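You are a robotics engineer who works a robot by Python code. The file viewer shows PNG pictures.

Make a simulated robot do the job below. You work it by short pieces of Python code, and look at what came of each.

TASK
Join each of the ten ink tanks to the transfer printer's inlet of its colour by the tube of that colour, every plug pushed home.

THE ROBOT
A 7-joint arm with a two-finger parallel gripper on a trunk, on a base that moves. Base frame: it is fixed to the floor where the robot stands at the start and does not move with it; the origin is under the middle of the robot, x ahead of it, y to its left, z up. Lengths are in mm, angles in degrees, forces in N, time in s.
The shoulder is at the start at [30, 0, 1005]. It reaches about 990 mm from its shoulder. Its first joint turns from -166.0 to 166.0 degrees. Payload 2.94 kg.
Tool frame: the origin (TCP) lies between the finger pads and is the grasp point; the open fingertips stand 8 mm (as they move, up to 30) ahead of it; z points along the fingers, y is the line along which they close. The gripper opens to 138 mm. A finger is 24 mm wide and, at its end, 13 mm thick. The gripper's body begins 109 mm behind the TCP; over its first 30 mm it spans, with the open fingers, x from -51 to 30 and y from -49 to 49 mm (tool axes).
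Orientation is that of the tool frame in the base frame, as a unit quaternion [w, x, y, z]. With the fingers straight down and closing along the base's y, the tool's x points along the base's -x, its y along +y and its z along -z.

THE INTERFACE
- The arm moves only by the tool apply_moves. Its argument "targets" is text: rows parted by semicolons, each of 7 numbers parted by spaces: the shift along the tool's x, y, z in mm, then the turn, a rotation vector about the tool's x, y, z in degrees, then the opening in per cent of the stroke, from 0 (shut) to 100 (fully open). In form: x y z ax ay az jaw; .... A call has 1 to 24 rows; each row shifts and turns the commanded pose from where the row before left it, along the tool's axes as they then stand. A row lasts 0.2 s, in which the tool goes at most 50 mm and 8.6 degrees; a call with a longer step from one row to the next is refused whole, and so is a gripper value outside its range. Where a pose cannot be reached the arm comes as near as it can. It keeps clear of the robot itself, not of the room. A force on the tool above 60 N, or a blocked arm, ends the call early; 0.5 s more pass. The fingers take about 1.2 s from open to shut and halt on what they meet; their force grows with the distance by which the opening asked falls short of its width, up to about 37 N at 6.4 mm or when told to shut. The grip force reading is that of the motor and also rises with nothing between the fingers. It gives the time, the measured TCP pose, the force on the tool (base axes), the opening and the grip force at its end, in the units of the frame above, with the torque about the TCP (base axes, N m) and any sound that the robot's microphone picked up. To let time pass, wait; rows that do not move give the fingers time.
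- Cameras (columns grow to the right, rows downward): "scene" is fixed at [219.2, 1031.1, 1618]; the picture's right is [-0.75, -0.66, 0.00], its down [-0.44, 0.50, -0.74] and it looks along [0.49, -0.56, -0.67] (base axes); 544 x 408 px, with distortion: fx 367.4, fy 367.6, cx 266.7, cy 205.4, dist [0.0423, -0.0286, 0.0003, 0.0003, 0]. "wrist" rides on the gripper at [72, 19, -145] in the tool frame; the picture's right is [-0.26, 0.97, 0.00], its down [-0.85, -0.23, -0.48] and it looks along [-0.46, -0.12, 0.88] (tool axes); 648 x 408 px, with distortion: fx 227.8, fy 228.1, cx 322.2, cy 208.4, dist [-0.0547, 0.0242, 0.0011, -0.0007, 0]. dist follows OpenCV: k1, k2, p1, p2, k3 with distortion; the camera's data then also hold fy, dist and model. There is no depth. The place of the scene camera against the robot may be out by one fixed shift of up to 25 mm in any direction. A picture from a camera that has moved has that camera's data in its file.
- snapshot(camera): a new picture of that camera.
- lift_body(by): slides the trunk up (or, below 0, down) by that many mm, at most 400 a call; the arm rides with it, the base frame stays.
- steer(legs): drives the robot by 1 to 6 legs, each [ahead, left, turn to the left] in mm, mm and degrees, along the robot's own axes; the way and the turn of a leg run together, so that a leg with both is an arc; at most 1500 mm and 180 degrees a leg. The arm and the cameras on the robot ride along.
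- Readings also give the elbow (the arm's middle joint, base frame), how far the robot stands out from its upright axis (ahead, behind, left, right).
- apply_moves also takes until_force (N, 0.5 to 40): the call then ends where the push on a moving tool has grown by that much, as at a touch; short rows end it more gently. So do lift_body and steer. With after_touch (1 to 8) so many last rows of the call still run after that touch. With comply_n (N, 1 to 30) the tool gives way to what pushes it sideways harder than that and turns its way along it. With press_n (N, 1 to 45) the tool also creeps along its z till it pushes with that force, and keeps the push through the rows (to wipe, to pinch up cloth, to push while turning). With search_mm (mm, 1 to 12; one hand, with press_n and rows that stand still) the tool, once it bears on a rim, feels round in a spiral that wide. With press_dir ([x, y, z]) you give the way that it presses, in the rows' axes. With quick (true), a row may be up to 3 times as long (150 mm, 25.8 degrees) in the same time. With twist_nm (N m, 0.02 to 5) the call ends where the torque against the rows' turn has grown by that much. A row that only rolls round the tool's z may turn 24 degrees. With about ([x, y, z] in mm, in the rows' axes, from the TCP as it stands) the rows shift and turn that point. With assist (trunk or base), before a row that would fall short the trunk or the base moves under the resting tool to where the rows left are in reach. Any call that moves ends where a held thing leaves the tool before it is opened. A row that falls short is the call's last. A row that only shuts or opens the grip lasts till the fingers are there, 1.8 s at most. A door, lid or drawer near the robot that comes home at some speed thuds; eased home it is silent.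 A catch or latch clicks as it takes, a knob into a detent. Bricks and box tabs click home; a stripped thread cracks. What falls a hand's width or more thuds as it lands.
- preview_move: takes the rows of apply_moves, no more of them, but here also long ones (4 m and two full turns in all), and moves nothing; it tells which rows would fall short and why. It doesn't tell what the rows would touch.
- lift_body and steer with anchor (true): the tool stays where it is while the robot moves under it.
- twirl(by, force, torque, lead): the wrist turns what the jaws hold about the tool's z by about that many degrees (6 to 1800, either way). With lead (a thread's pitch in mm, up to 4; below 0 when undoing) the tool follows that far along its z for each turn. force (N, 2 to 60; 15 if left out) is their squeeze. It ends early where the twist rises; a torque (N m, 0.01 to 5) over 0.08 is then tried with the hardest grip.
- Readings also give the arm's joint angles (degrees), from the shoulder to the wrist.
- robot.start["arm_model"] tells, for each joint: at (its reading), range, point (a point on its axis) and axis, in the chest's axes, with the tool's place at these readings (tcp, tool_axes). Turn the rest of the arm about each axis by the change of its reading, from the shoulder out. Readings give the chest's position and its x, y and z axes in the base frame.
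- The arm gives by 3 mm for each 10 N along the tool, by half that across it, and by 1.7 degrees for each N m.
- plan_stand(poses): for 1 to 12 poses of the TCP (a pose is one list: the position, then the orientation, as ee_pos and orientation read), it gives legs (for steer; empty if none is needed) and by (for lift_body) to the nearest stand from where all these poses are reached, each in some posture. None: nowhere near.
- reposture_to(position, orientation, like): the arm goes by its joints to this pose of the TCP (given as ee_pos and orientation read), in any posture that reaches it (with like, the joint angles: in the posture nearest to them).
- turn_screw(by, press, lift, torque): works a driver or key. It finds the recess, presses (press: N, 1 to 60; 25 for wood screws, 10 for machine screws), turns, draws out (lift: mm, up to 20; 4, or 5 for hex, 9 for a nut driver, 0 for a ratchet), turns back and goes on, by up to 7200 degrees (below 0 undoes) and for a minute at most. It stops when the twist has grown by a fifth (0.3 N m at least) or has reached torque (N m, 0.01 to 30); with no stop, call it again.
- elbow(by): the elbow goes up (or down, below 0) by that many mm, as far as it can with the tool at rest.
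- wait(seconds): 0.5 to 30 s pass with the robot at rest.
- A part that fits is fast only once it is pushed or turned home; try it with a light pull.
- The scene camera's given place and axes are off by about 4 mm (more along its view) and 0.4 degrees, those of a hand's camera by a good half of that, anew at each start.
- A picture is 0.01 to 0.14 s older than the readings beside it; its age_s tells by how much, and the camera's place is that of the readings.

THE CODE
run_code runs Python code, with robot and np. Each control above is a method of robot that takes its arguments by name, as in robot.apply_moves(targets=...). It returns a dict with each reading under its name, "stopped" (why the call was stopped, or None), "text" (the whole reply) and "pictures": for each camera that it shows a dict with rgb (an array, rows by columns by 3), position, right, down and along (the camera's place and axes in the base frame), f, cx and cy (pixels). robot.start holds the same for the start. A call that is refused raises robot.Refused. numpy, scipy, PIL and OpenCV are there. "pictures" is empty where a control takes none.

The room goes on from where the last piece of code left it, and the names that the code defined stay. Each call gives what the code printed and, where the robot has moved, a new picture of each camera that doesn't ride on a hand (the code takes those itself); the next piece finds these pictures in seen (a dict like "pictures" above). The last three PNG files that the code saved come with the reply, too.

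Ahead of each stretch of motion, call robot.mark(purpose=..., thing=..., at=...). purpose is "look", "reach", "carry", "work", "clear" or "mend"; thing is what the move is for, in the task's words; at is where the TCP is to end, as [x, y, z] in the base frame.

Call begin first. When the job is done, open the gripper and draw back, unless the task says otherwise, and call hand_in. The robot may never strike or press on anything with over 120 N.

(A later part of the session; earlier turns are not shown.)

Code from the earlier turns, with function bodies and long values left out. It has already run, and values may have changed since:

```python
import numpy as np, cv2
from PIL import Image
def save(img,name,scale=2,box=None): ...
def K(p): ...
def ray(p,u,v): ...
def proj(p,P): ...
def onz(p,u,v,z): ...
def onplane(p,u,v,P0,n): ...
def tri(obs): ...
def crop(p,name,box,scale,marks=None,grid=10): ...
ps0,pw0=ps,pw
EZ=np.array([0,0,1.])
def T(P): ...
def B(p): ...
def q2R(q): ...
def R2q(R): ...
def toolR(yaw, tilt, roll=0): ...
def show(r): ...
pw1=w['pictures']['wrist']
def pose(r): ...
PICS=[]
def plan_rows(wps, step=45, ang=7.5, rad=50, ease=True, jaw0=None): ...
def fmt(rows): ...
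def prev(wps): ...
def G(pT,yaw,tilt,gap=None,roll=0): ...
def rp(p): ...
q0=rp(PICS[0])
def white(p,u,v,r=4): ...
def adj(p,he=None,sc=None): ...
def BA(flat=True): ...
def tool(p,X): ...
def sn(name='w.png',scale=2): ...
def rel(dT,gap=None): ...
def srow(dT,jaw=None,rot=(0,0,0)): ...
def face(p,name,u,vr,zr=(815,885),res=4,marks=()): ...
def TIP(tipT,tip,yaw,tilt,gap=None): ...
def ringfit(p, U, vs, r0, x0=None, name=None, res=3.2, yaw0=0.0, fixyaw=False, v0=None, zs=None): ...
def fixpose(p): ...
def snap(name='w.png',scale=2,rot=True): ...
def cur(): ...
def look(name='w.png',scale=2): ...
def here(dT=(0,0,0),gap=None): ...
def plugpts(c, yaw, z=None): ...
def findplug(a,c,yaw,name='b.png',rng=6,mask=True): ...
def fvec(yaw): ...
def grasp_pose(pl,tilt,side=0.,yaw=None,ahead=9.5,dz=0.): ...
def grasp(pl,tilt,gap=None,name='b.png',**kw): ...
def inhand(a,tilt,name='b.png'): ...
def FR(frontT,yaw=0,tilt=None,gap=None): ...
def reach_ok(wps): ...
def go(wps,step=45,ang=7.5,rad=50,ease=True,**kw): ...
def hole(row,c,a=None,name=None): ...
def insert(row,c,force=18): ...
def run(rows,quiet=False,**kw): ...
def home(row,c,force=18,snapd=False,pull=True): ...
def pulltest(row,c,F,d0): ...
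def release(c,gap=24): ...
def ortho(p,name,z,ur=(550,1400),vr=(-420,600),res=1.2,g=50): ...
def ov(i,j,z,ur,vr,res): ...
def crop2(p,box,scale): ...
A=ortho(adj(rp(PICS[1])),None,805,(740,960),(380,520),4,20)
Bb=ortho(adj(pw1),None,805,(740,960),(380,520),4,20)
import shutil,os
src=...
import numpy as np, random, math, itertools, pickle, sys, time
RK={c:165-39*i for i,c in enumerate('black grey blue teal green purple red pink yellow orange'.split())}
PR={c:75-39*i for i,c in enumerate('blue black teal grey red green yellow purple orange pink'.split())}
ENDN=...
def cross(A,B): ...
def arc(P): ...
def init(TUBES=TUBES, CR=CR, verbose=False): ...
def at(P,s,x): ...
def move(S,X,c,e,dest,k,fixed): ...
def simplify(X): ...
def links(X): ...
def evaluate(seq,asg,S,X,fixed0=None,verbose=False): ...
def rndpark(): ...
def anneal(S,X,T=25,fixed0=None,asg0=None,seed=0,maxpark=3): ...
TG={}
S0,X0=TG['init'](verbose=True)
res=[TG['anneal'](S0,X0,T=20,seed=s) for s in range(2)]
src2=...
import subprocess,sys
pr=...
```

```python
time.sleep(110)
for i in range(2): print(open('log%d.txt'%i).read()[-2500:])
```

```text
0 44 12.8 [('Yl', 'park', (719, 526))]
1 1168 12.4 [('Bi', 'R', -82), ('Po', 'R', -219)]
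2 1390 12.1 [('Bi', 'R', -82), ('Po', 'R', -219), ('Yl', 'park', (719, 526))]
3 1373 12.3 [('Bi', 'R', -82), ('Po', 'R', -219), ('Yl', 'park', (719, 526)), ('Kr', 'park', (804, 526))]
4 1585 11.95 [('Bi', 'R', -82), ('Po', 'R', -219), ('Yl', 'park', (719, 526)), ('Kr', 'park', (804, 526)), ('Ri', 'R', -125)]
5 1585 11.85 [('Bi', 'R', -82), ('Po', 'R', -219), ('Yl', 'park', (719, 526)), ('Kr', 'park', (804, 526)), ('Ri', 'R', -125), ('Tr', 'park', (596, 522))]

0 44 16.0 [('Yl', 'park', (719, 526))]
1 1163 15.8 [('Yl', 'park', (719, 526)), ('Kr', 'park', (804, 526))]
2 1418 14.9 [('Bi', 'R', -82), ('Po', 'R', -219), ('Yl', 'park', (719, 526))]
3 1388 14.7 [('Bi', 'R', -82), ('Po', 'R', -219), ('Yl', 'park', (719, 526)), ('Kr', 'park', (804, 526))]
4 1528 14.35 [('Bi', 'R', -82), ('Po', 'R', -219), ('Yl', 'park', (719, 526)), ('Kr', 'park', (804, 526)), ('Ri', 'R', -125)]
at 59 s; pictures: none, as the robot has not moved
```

```python
time.sleep(280)
for i in range(2): print(open('log%d.txt'%i).read()[-1800:])
```

```text
', 'R', -41), ('Tr', 'park', (591, 417)), ('Yl', 'park', (604, 500)), ('Kr', 'park', (895, 424)), ('Kl', 'park', (732, 532)), ('Ro', 'park', (947, 290)), ('Tr', 'park', (776, 283)), ('Bo', 'park', (918, 500)), ('Yr', 'R', 102), ('Kr', 'R', -96)]
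18 1142 20.82 [('Bi', 'R', -82), ('Po', 'R', -219), ('Yl', 'park', (719, 526)), ('Kr', 'park', (804, 526)), ('Ri', 'R', -125), ('Yr', 'park', (958, 387)), ('orange', 'done', 0), ('Tr', 'park', (596, 522)), ('Tl', 'R', -41), ('Tr', 'park', (591, 417)), ('Yl', 'park', (604, 500)), ('Kr', 'park', (895, 424)), ('Kl', 'park', (732, 532)), ('Ro', 'park', (947, 290)), ('Tr', 'park', (776, 283)), ('Bo', 'park', (918, 500)), ('Tr', 'park', (591, 116)), ('Yr', 'R', 102), ('Kr', 'R', -96)]
19 943 21.37 [('Bi', 'R', -82), ('Po', 'R', -219), ('Yl', 'park', (719, 526)), ('Kr', 'park', (804, 526)), ('Ri', 'R', -125), ('Yr', 'park', (958, 387)), ('orange', 'done', 0), ('Tr', 'park', (596, 522)), ('Tl', 'R', -41), ('Tr', 'park', (591, 417)), ('Yl', 'park', (604, 500)), ('Kr', 'park', (895, 424)), ('Kl', 'park', (732, 532)), ('Ro', 'park', (947, 290)), ('Tr', 'park', (776, 283)), ('Bo', 'park', (918, 500)), ('Tr', 'park', (591, 116)), ('Yr', 'R', 102), ('Kr', 'R', -96), ('Yl', 'park', (745, 462))]
20 820 22.23 [('Bi', 'R', -82), ('Po', 'R', -219), ('Yl', 'park', (719, 526)), ('Kr', 'park', (804, 526)), ('Ri', 'R', -125), ('Yr', 'park', (958, 387)), ('orange', 'done', 0), ('Tr', 'park', (596, 522)), ('Tl', 'R', -41), ('Tr', 'park', (591, 417)), ('Yl', 'park', (604, 500)), ('Kr', 'park', (895, 424)), ('Kl', 'park', (732, 532)), ('Ro', 'park', (947, 290)), ('Tr', 'park', (776, 283)), ('Bo', 'park', (896, 532)), ('Tr', 'park', (591, 116)), ('Kr', 'park', (900, 445)), ('Bo', 'park', (966, 353)), ('Yl', 'park', (790, 294)), ('Bo', 'park', (944, 434))]

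', 'R', -219), ('Yl', 'park', (719, 526)), ('Kr', 'park', (804, 526)), ('Ri', 'park', (596, 505)), ('Ri', 'R', -124), ('Tr', 'park', (596, 522)), ('Tl', 'R', -41), ('Yr', 'park', (958, 387)), ('orange', 'done', 0), ('Ro', 'park', (806, 382)), ('Kr', 'park', (864, 451)), ('Ro', 'park', (749, 494)), ('Kl', 'park', (703, 425)), ('Kr', 'park', (895, 424)), ('Yr', 'park', (897, 492))]
16 874 21.47 [('Bi', 'R', -82), ('Po', 'R', -219), ('Yl', 'park', (719, 526)), ('Kr', 'park', (804, 526)), ('Ri', 'park', (596, 505)), ('Ri', 'R', -124), ('Tr', 'park', (596, 522)), ('Tl', 'R', -41), ('Yr', 'park', (958, 387)), ('orange', 'done', 0), ('Kr', 'park', (895, 424)), ('Yr', 'park', (876, 514)), ('Ro', 'park', (758, 328)), ('Yr', 'park', (941, 369)), ('Ro', 'park', (788, 469)), ('Kl', 'park', (760, 520)), ('Ro', 'park', (947, 290))]
17 921 22.42 [('Bi', 'R', -82), ('Po', 'R', -219), ('Yl', 'park', (719, 526)), ('Kr', 'park', (804, 526)), ('Ri', 'park', (596, 505)), ('Ri', 'R', -124), ('Tr', 'park', (596, 522)), ('Tl', 'R', -41), ('Yr', 'park', (958, 387)), ('orange', 'done', 0), ('Kr', 'park', (895, 424)), ('Yr', 'park', (876, 514)), ('Ro', 'park', (758, 328)), ('Yr', 'park', (941, 369)), ('Ro', 'park', (788, 469)), ('Kl', 'park', (760, 520)), ('Ro', 'park', (947, 290)), ('Yl', 'park', (810, 443))]
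18 1053 22.91 [('Bi', 'R', -82), ('Po', 'R', -219), ('Yl', 'park', (719, 526)), ('Kr', 'park', (804, 526)), ('Ri', 'R', -125), ('Tr', 'park', (596, 522)), ('Yr', 'park', (958, 387)), ('orange', 'done', 0), ('Tl', 'R', -41), ('Ro', 'park', (806, 382)), ('Kr', 'park', (864, 451)), ('Ro', 'park', (788, 469)), ('Kl', 'park', (703, 425)), ('Kr', 'park', (895, 424)), ('Kl', 'park', (760, 520)), ('Ro', 'park', (948, 290)), ('Tr', 'park', (873, 320)), ('Yr', 'park', (598, 532)), ('Kr', 'R', -116)]
at 59 s; pictures: none, as the robot has not moved
```

```python
for p_ in pr: p_.kill()
src3=src2.replace("S,X=init();PULL=int(sys.argv[3])","S,X=init({k:v for k,v in TUBES.items() if k not in sys.argv[4].split(',')});PULL=int(sys.argv[3])")
open('tangle.py','w').write(src3)
env={**os.environ,'OMP_NUM_THREADS':'1','OPENBLAS_NUM_THREADS':'1'}
pr=[subprocess.Popen([sys.executable,'tangle.py','40','.7','200',x],stdout=open('log%d.txt'%i,'w'),stderr=subprocess.STDOUT,env=env) for i,x in enumerate(('red','red,purple'))]
asc=adj(ps0)
for n,uv in {'cart top near-left':(284,57),'cart top near-right':(393,70)}.items(): print(n,[T(onz(asc,*uv,z)) for z in(750,850,950)])
t0=time.time()
while time.time()-t0<270 and any(p_.poll() is None for p_ in pr): time.sleep(3)
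for i in range(2): print(open('log%d.txt'%i).read()[-2500:])
```

```text
cart top near-left [array([ 1260.72, -1436.11,   750.  ]), array([ 1181.83, -1169.76,   850.  ]), array([1102.93, -903.4 ,  950.  ])]
cart top near-right [array([  582.15, -1432.58,   750.  ]), array([  581.47, -1166.64,   850.  ]), array([ 580.8, -900.7,  950. ])]
8, 251)), ('Tr', 'park', (591, 358)), ('Pi', 'park', (599, -17))]
29 60 24.8 [('Bi', 'R', -82), ('Po', 'R', -219), ('Yr', 'R', 134), ('orange', 'done', 0), ('Tl', 'R', -82), ('Kl', 'park', (954, 275)), ('Yl', 'park', (926, 510)), ('Kl', 'park', (839, 510)), ('Kr', 'R', -179), ('Kl', 'park', (598, 513)), ('Pi', 'park', (789, 320)), ('Yl', 'park', (591, -90)), ('black', 'done', 0), ('Bo', 'park', (679, 493)), ('yellow', 'done', 2), ('Tr', 'park', (610, 498)), ('Bo', 'park', (773, 248)), ('Tr', 'park', (818, 429)), ('Pi', 'park', (706, 259)), ('Tr', 'park', (606, -49)), ('Pi', 'park', (598, 196)), ('blue', 'done', 2), ('Tr', 'park', (663, 493)), ('Pi', 'park', (608, 390)), ('Tr', 'park', (607, -44)), ('Pi', 'park', (604, 170)), ('Tr', 'park', (607, 486)), ('Pi', 'park', (593, 387)), ('Tr', 'park', (607, -37)), ('Pi', 'park', (813, 295))]
30 119 25.65 [('Bi', 'R', -82), ('Po', 'R', -219), ('Yr', 'R', 134), ('orange', 'done', 0), ('Tl', 'R', -82), ('Kl', 'park', (954, 275)), ('Yl', 'park', (926, 510)), ('Kl', 'park', (839, 510)), ('Kr', 'R', -179), ('Kl', 'park', (598, 513)), ('Pi', 'park', (789, 320)), ('Yl', 'park', (591, -90)), ('black', 'done', 0), ('Bo', 'park', (679, 493)), ('yellow', 'done', 2), ('Tr', 'park', (610, 498)), ('Bo', 'park', (773, 248)), ('Tr', 'park', (818, 429)), ('Pi', 'park', (706, 259)), ('Tr', 'park', (606, -49)), ('Pi', 'park', (598, 196)), ('blue', 'done', 2), ('Tr', 'park', (663, 493)), ('Pi', 'park', (608, 390)),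 ('Tr', 'park', (607, -44)), ('Pi', 'park', (604, 170)), ('Tr', 'park', (607, 486)), ('Pi', 'park', (740, 280)), ('Tr', 'park', (650, 487)), ('Pi', 'park', (592, 174)), ('Tr', 'park', (607, -38))]
31 96 26.73 [('Bi', 'R', -82), ('Po', 'R', -219), ('Yr', 'R', 134), ('orange', 'done', 0), ('Tl', 'R', -82), ('Kl', 'park', (954, 275)), ('Yl', 'park', (926, 510)), ('Kl', 'park', (839, 510)), ('Kr', 'R', -179), ('Kl', 'park', (598, 513)), ('Pi', 'park', (789, 320)), ('Yl', 'park', (591, -90)), ('black', 'done', 0), ('Bo', 'park', (757, 453)), ('yellow', 'done', 2), ('Tr', 'park', (697, 493)), ('blue', 'done', 2), ('Pi', 'park', (636, 444)), ('Tr', 'park', (597, 225)), ('Pi', 'park', (595, 281)), ('Tr', 'park', (593, 413)), ('Pi', 'park', (736, 335)), ('Tr', 'park', (716, 259)), ('Pi', 'park', (598, 350)), ('Tr', 'park', (590, 279)), ('Pi', 'park', (736, 335)), ('Tr', 'park', (730, 386)), ('Pi', 'park', (743, 338)), ('Tr', 'park', (674, 262)), ('Pi', 'park', (606, 367)), ('Tr', 'park', (594, 328)), ('Pi', 'park', (743, 338))]
END

0 1 2.2 [('teal', 'done', 0)]
1 43 1.79 [('teal', 'done', 0), ('Yr', 'R', 134)]
2 954 1.54 [('teal', 'done', 0), ('Yr', 'R', 134), ('orange', 'done', 0)]
3 576 1.36 [('teal', 'done', 0), ('Yr', 'R', 134), ('orange', 'done', 0), ('blue', 'done', 2)]
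4 328 0.91 [('teal', 'done', 0), ('Yr', 'R', 134), ('orange', 'done', 0), ('blue', 'done', 2), ('yellow', 'done', 0)]
SOL 0.66 [('teal', 'done', 0), ('Yr', 'R', 134), ('orange', 'done', 0), ('blue', 'done', 2), ('yellow', 'done', 0), ('black', 'done', 0)]
SOL 0.66 [('teal', 'done', 0), ('Yr', 'R', 134), ('orange', 'done', 0), ('black', 'done', 2), ('blue', 'done', 0), ('yellow', 'done', 0)]
SOL 0.66 [('teal', 'done', 0), ('black', 'done', 2), ('Yr', 'R', 134), ('blue', 'done', 0), ('yellow', 'done', 0), ('orange', 'done', 0)]
END
at 59 s; pictures: none, as the robot has not moved
```

```python
a=adj(rp(PICS[25]))
print('tank front',T(onplane(a,124,222,B([0,0,948]),EZ)),T(onz(a,95,199,964)),T(onz(a,128,137,964)))
for uv in((311,345),(318,375),(326,403)): print('blue tube',T(onz(a,*uv,803.2)))
for i,uv in((3,(322,235)),(25,(313,237))):
    b=adj(rp(PICS[i]));print('tip',PICS[i]['gap'],tool(b,onplane(b,*uv,b['P']+b['R'][:,0]*12,b['R'][:,0])))
robot.mark(purpose='reach',thing='blue tube',at=list(B([645,46,832])))
r=go([G([628,5,885],-85,8,24),G([643,48,870],-84,4,22),G([643,48,838],-84,4,22)],step=30)
a=look();ortho(a,'a.png',803.2,(570,700),(-90,150),5,10);
```

```text
tank front [702.47  -4.73 948.  ] [700.69  -3.27 964.  ] [702.56 -43.83 964.  ]
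blue tube [645.25  34.45 803.2 ]
blue tube [643.76  55.35 803.2 ]
blue tube [641.49  72.61 803.2 ]
tip 14.3 [12.    5.78 30.29]
tip 28.0 [12.   13.23 29.52]
t 60.6 stop None TCP(T) [642.47  48.56 863.8 ] F(T) [ 0.33 -0.24 -1.1 ] tq [0.01, 0.01, -0.01] gap 23.1 ff 0.1
  joints [-3.7, 20.0, 7.3, 133.4, -13.8, 27.7, 107.5] elbow [ 458.02   17.28 1432.5 ] chest [ 272.81    1.73 1104.  ] base [252.3, 103.0, 22.7] out [419.0, 283.0, 283.0, 283.0]
at 61 s; pictures: scene, w.png, a.png
```

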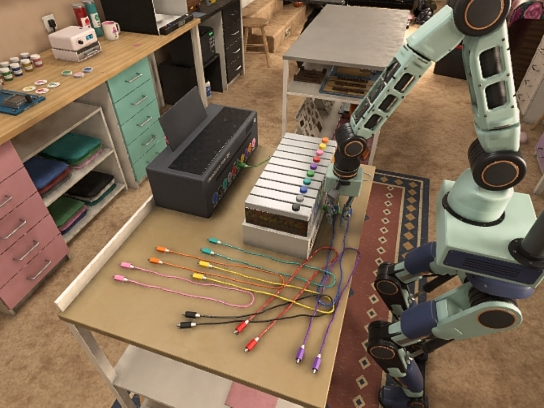

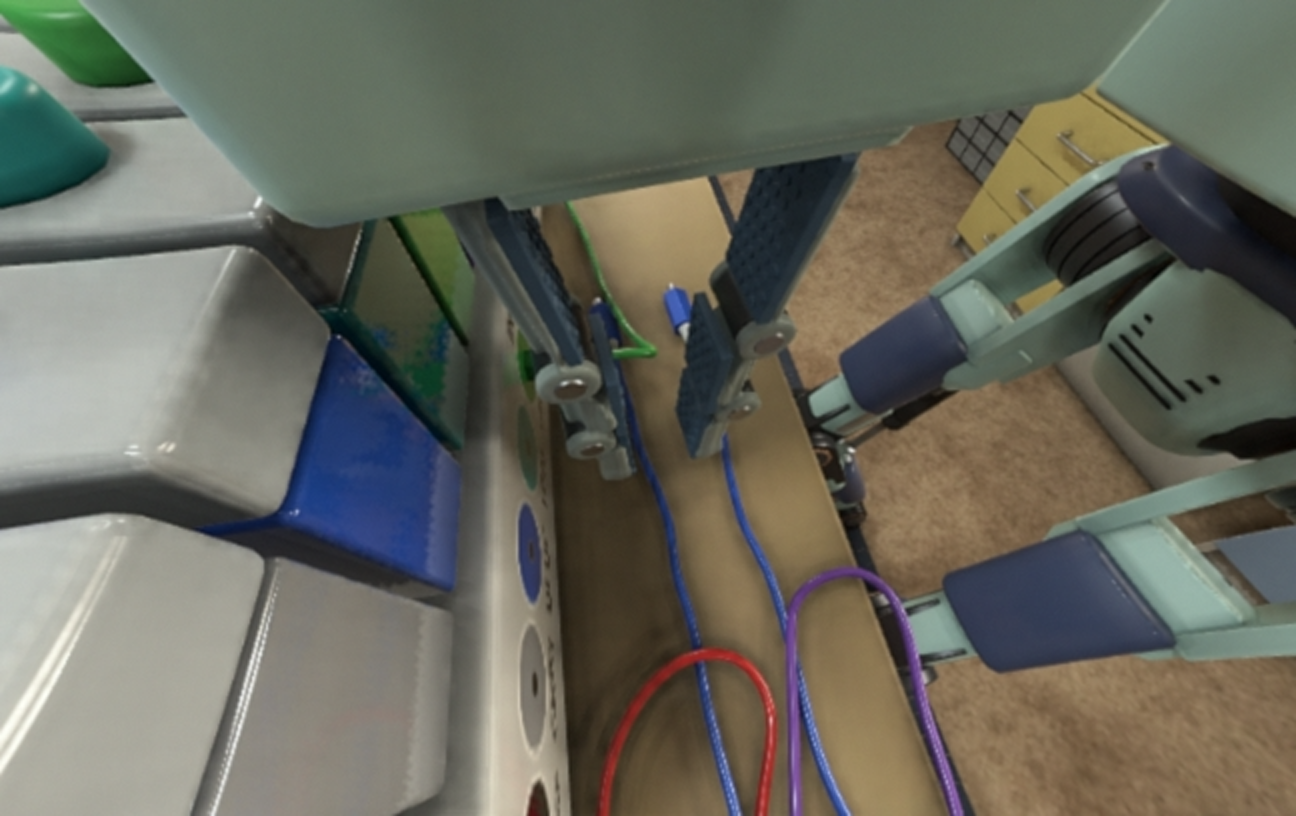

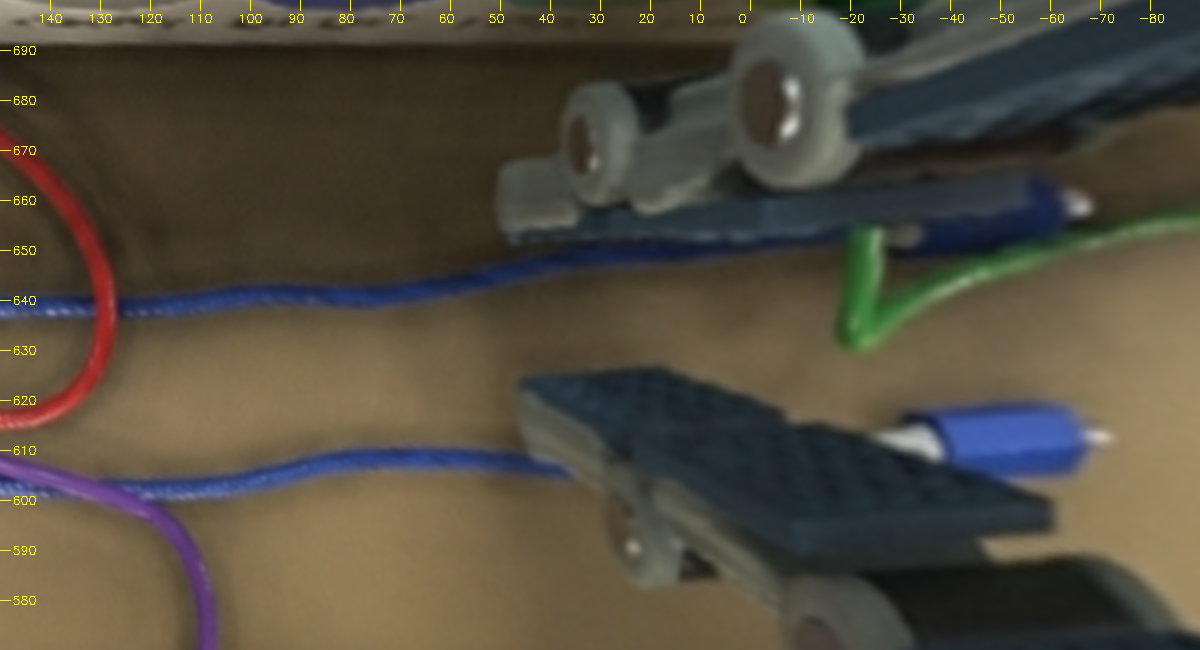

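```python
P,R=cur()
rows=plan_rows([(P+B([.5,0,831.8-P[2]]),R,None)],step=16)
r=run(rows+[[0,0,0,0,0,0,0]])
if 2.5<r['finger_gap']<6:
    robot.mark(purpose='work',thing='blue tube, slide its plug clear',at=list(cur()[0]+B([-8,93,12])))
    r=go([here([-4,20,9]),here([-8,93,12])],step=22)
a=look();ortho(a,'a.png',805,(570,700),(-40,220),5,10);
```

```text
t 62.5 stop None TCP(T) [640.99  50.24 831.7 ] F(T) [-0.58 -0.09  0.4 ] tq [0.0, 0.0, 0.01] gap 0.0 ff 29.6
  joints [-4.3, 25.3, 6.9, 133.6, -18.1, 22.5, 111.9] elbow [ 486.02   21.17 1417.7 ] chest [ 272.87    1.6  1104.3 ] base [252.4, 103.0, 22.7] out [419.0, 283.0, 283.0, 283.0]
at 63 s; pictures: scene, w.png, a.png
```

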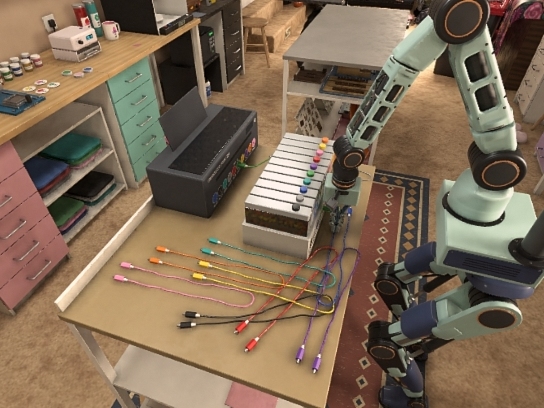

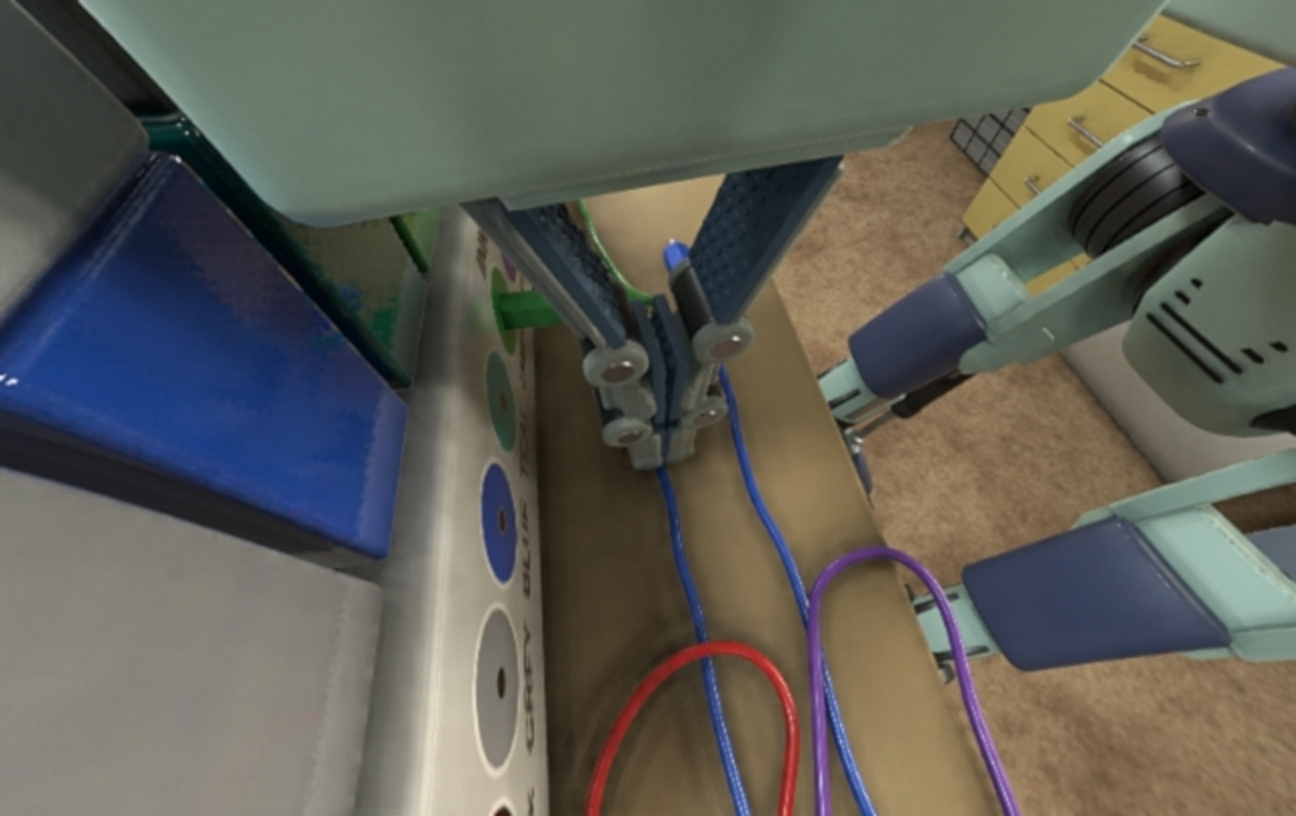

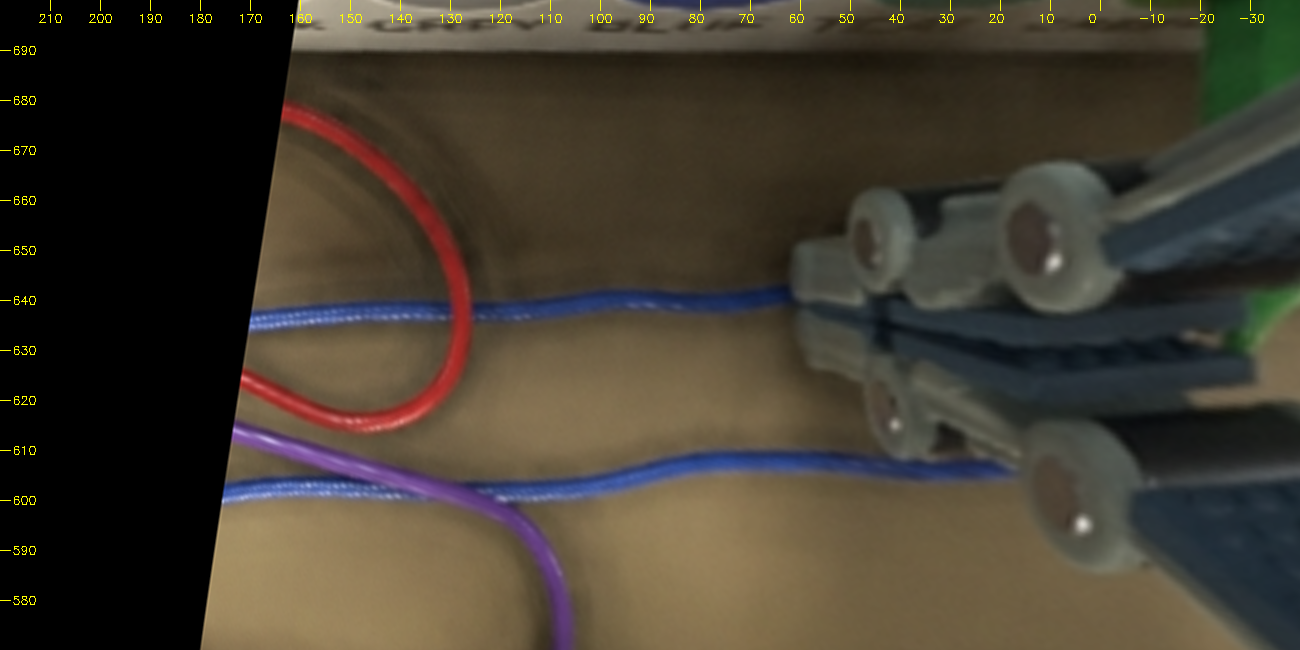

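```python
crop(a,'b.png',(290,190,380,290),12)
b=adj(rp(PICS[-2]));print(T(b['position']),T(a['position']))
A=ortho(b,None,802.5,(590,700),(20,170),8,10);Bb=ortho(a,None,802.5,(590,700),(20,170),8,10)
Image.fromarray(((A.astype(float)+Bb)/2*1.4).clip(0,255).astype(np.uint8)).save('a.png')
```

```text
[ 652.99  134.5  1004.51] [652.5  133.83 972.21]
at 63 s; pictures: b.png, a.png
```

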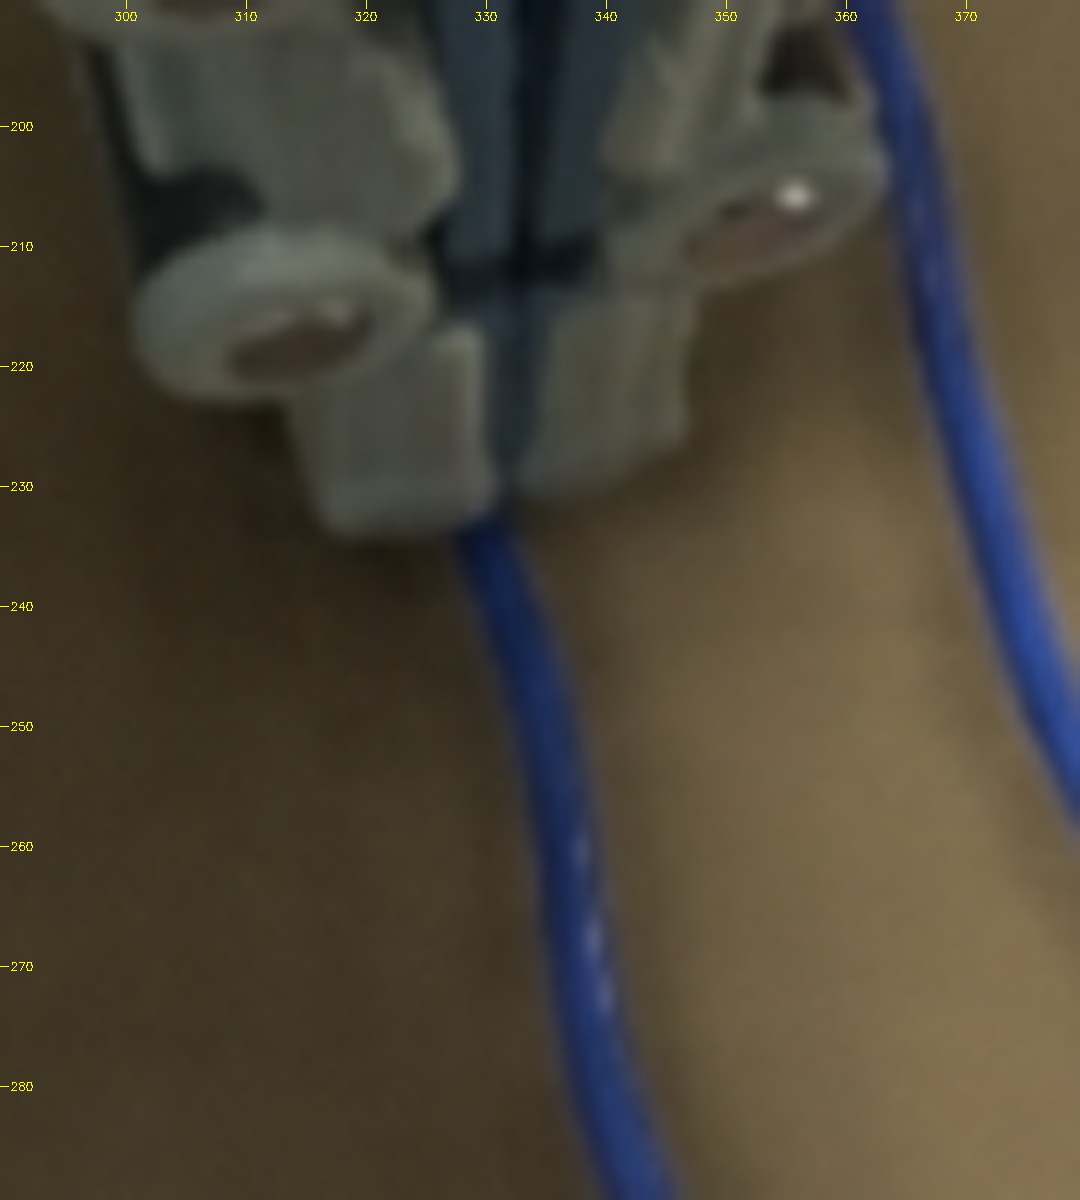

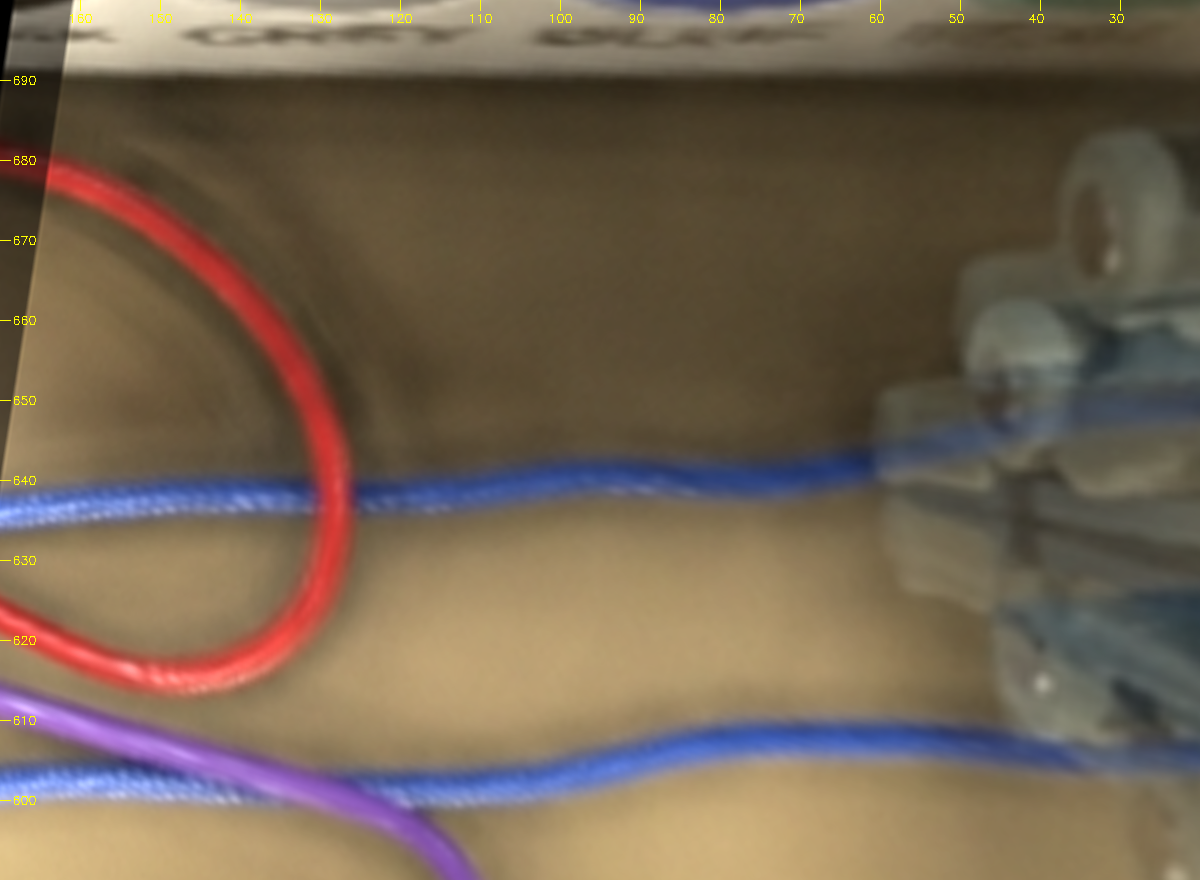

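```python
robot.mark(purpose='mend',thing='blue tube, pinch again',at=list(cur()[0]+B([2,0,-3])))
r=run([srow([2,0,0],18/1.38)],quiet=True)
r=run([srow([0,0,-1])]*8,until_force=4)
print(T(cur()[0]))
r=run([[0,0,0,0,0,0,0]])
a=look();crop(a,'b.png',(290,190,380,290),10);print(T(cur()[0]))
```

```text
>> ['stopped in row 4: the force on the tool changed by as much as was asked; the commanded pose now lies on the ro']
t 64.6 stop stopped in row 4: the force on the tool changed by as much as was asked; the commanded pose now lies on the row's line, as far along as the tool got TCP(T) [645.02  49.8  829.8 ] F(T) [ 0.31 -0.56  0.1 ] tq [0.0, -0.02, -0.03] gap 18.1 ff 0.0
  joints [-4.3, 25.7, 6.7, 133.2, -18.1, 22.4, 111.7] elbow [ 489.45   24.86 1415.4 ] chest [ 272.87    1.6  1104.3 ] base [252.4, 103.0, 22.7] out [421.0, 283.0, 283.0, 283.0]
[645.4   49.83 829.99]
t 65.3 stop None TCP(T) [644.93  49.83 830.1 ] F(T) [0.  0.  0.3] tq [-0.01, -0.02, 0.01] gap 0.1 ff 36.6
  joints [-4.3, 25.7, 6.7, 133.2, -18.1, 22.4, 111.7] elbow [ 489.45   24.86 1415.4 ] chest [ 272.78    1.64 1104.3 ] base [252.4, 103.0, 22.7] out [421.0, 283.0, 283.0, 283.0]
[645.28  49.78 830.19]
at 65 s; pictures: scene, w.png, b.png
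```

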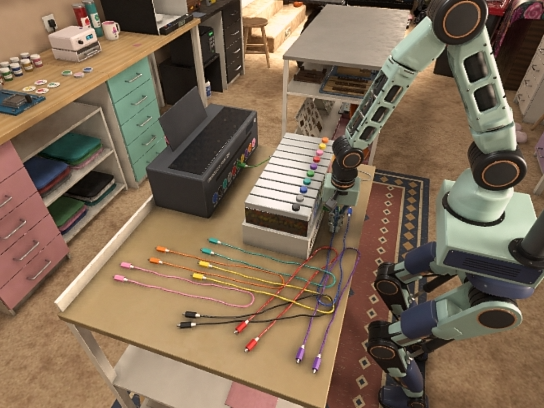

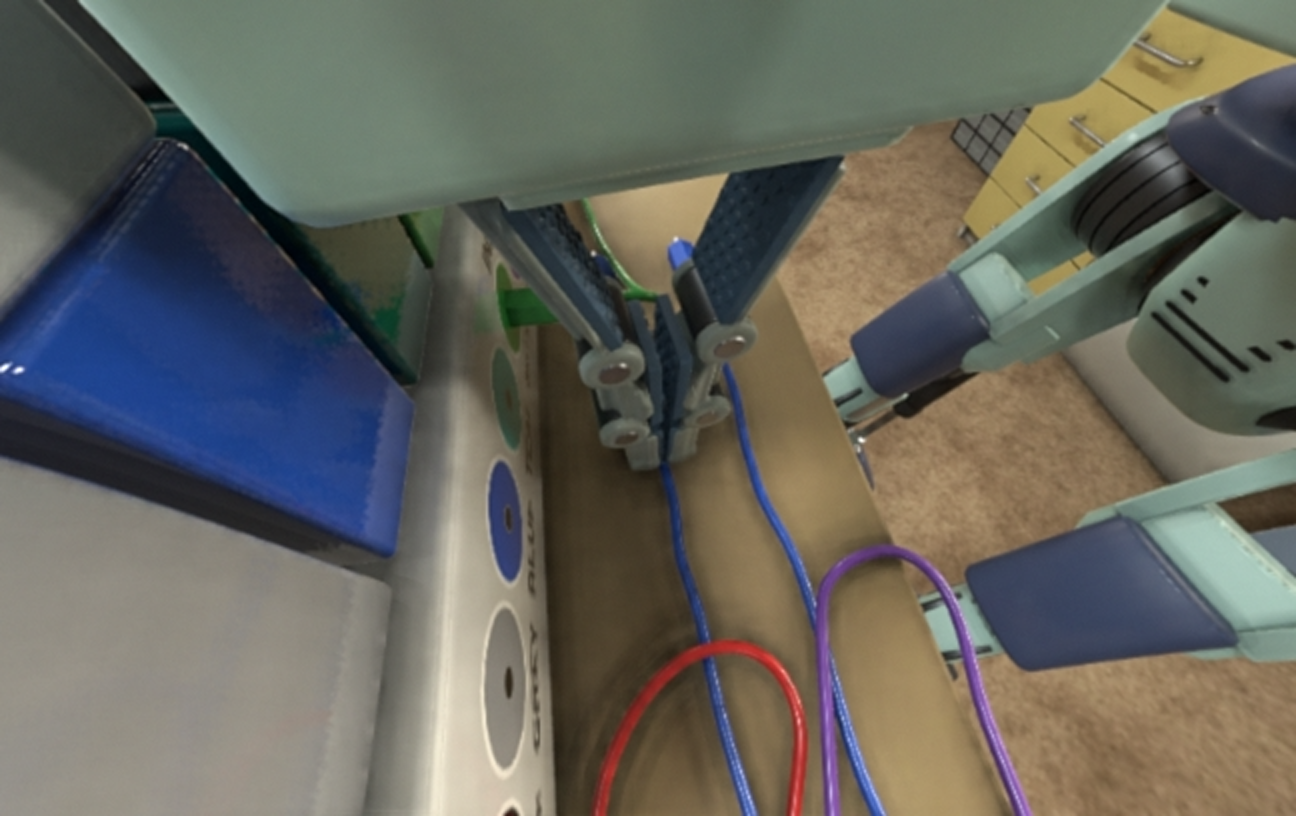

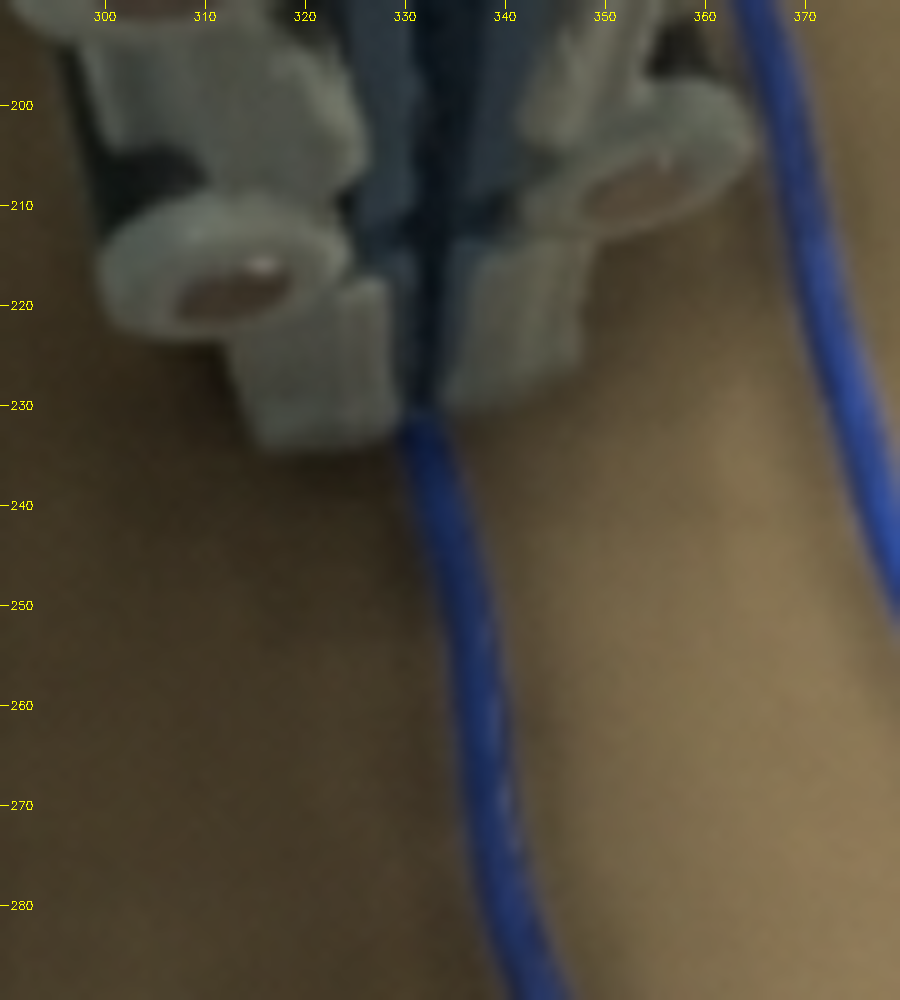

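```python
robot.mark(purpose='work',thing='blue tube, slide its plug clear',at=list(cur()[0]+B([-10,93,14])))
r=go([here([-4,20,9]),here([-10,93,14])],step=22)
a=look();ortho(a,'a.png',805,(570,700),(-40,220),5,10);
```

```text
t 66.9 stop None TCP(T) [634.93 143.07 842.9 ] F(T) [ 0.41 -0.06  0.5 ] tq [-0.01, 0.02, 0.01] gap 0.1 ff 36.0
  joints [-18.4, 25.4, 7.6, 129.5, -15.5, 27.4, 123.7] elbow [ 479.7    67.19 1416.8 ] chest [ 272.91    1.69 1104.3 ] base [252.4, 103.0, 22.7] out [414.0, 283.0, 283.0, 283.0]
at 67 s; pictures: scene, w.png, a.png
```

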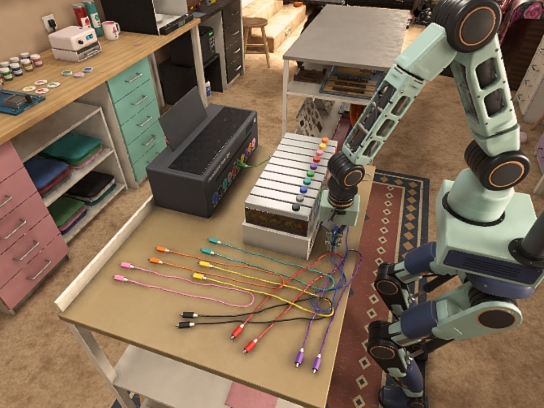

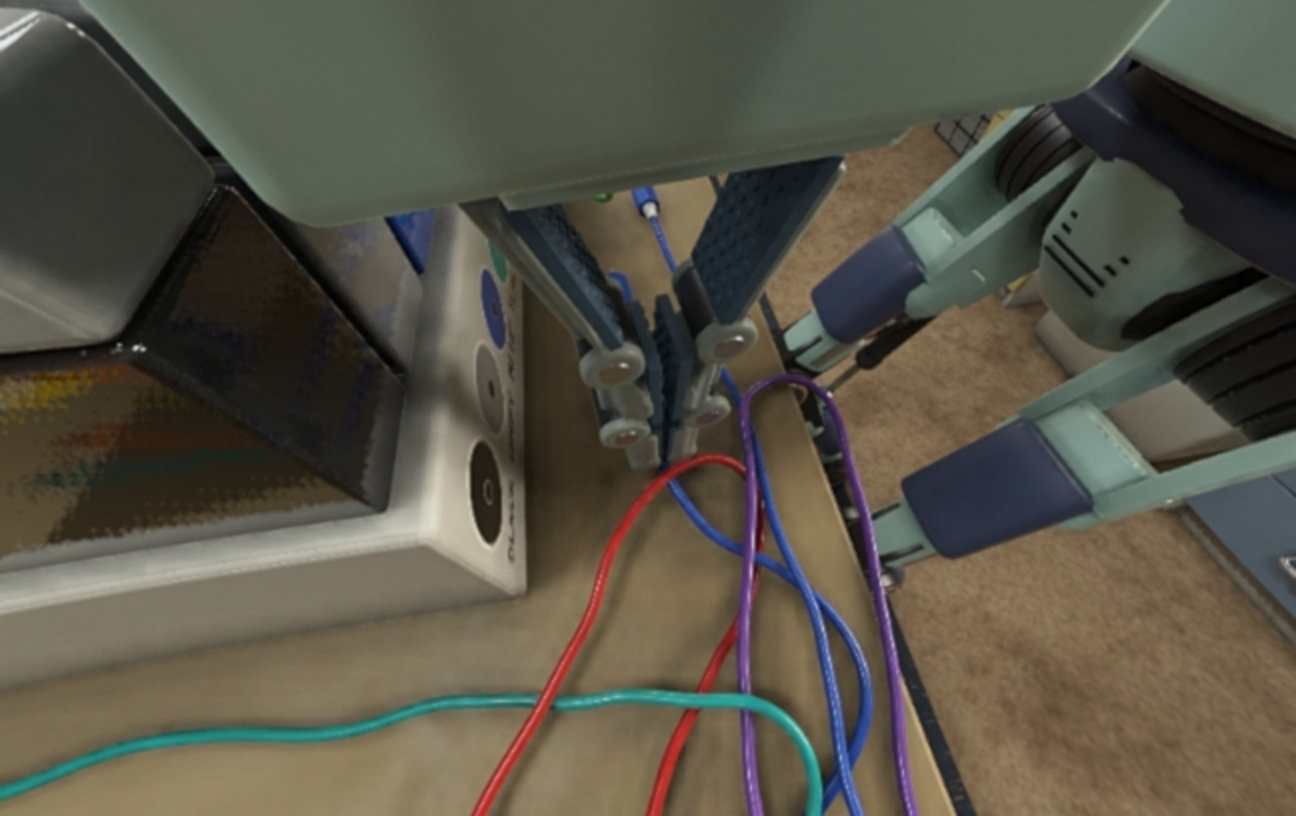

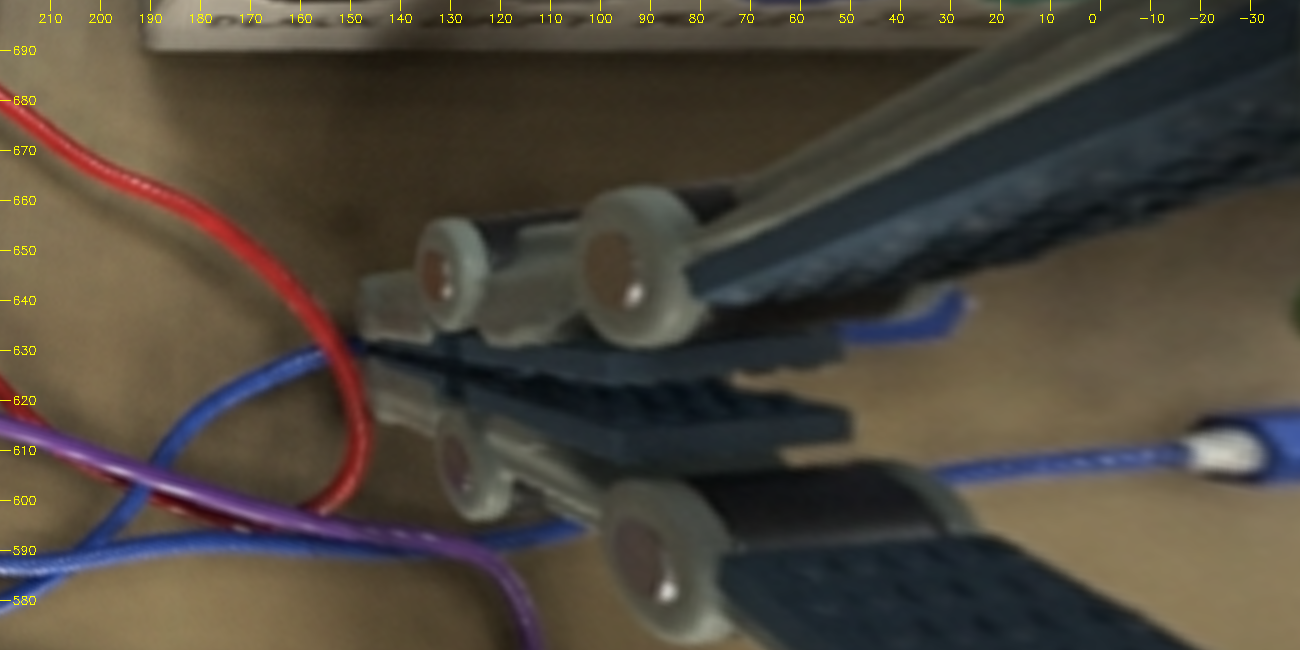

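```python
ZT=799.;ZP=806.3
robot.mark(purpose='reach',thing='blue tube plug',at=list(B([640,58,834])))
r=run([srow([0,0,0],14/1.38)],quiet=True)
r=go([here([0,-8,25],24),G([638,62,850],-84,12,26)],step=25)
a=look();pl=findplug(a,(638,62),-84)
ortho(adj(seen['scene']),'a.png',803,(540,1000),(-100,520),2.2,20);
```

```text
t 69.0 stop None TCP(T) [637.79  68.47 876.1 ] F(T) [ 0.54 -0.54 -0.5 ] tq [0.0, 0.02, -0.02] gap 26.0 ff 0.1
  joints [-18.1, 19.8, 1.7, 131.6, -22.2, 33.9, 123.3] elbow [ 449.79   53.5  1431.4 ] chest [ 272.81    1.73 1104.3 ] base [252.4, 103.0, 22.7] out [415.0, 283.0, 283.0, 283.0]
plug rear [631.   59.5 -84. ] score 2.11
at 69 s; pictures: scene, w.png, b.png, a.png
```

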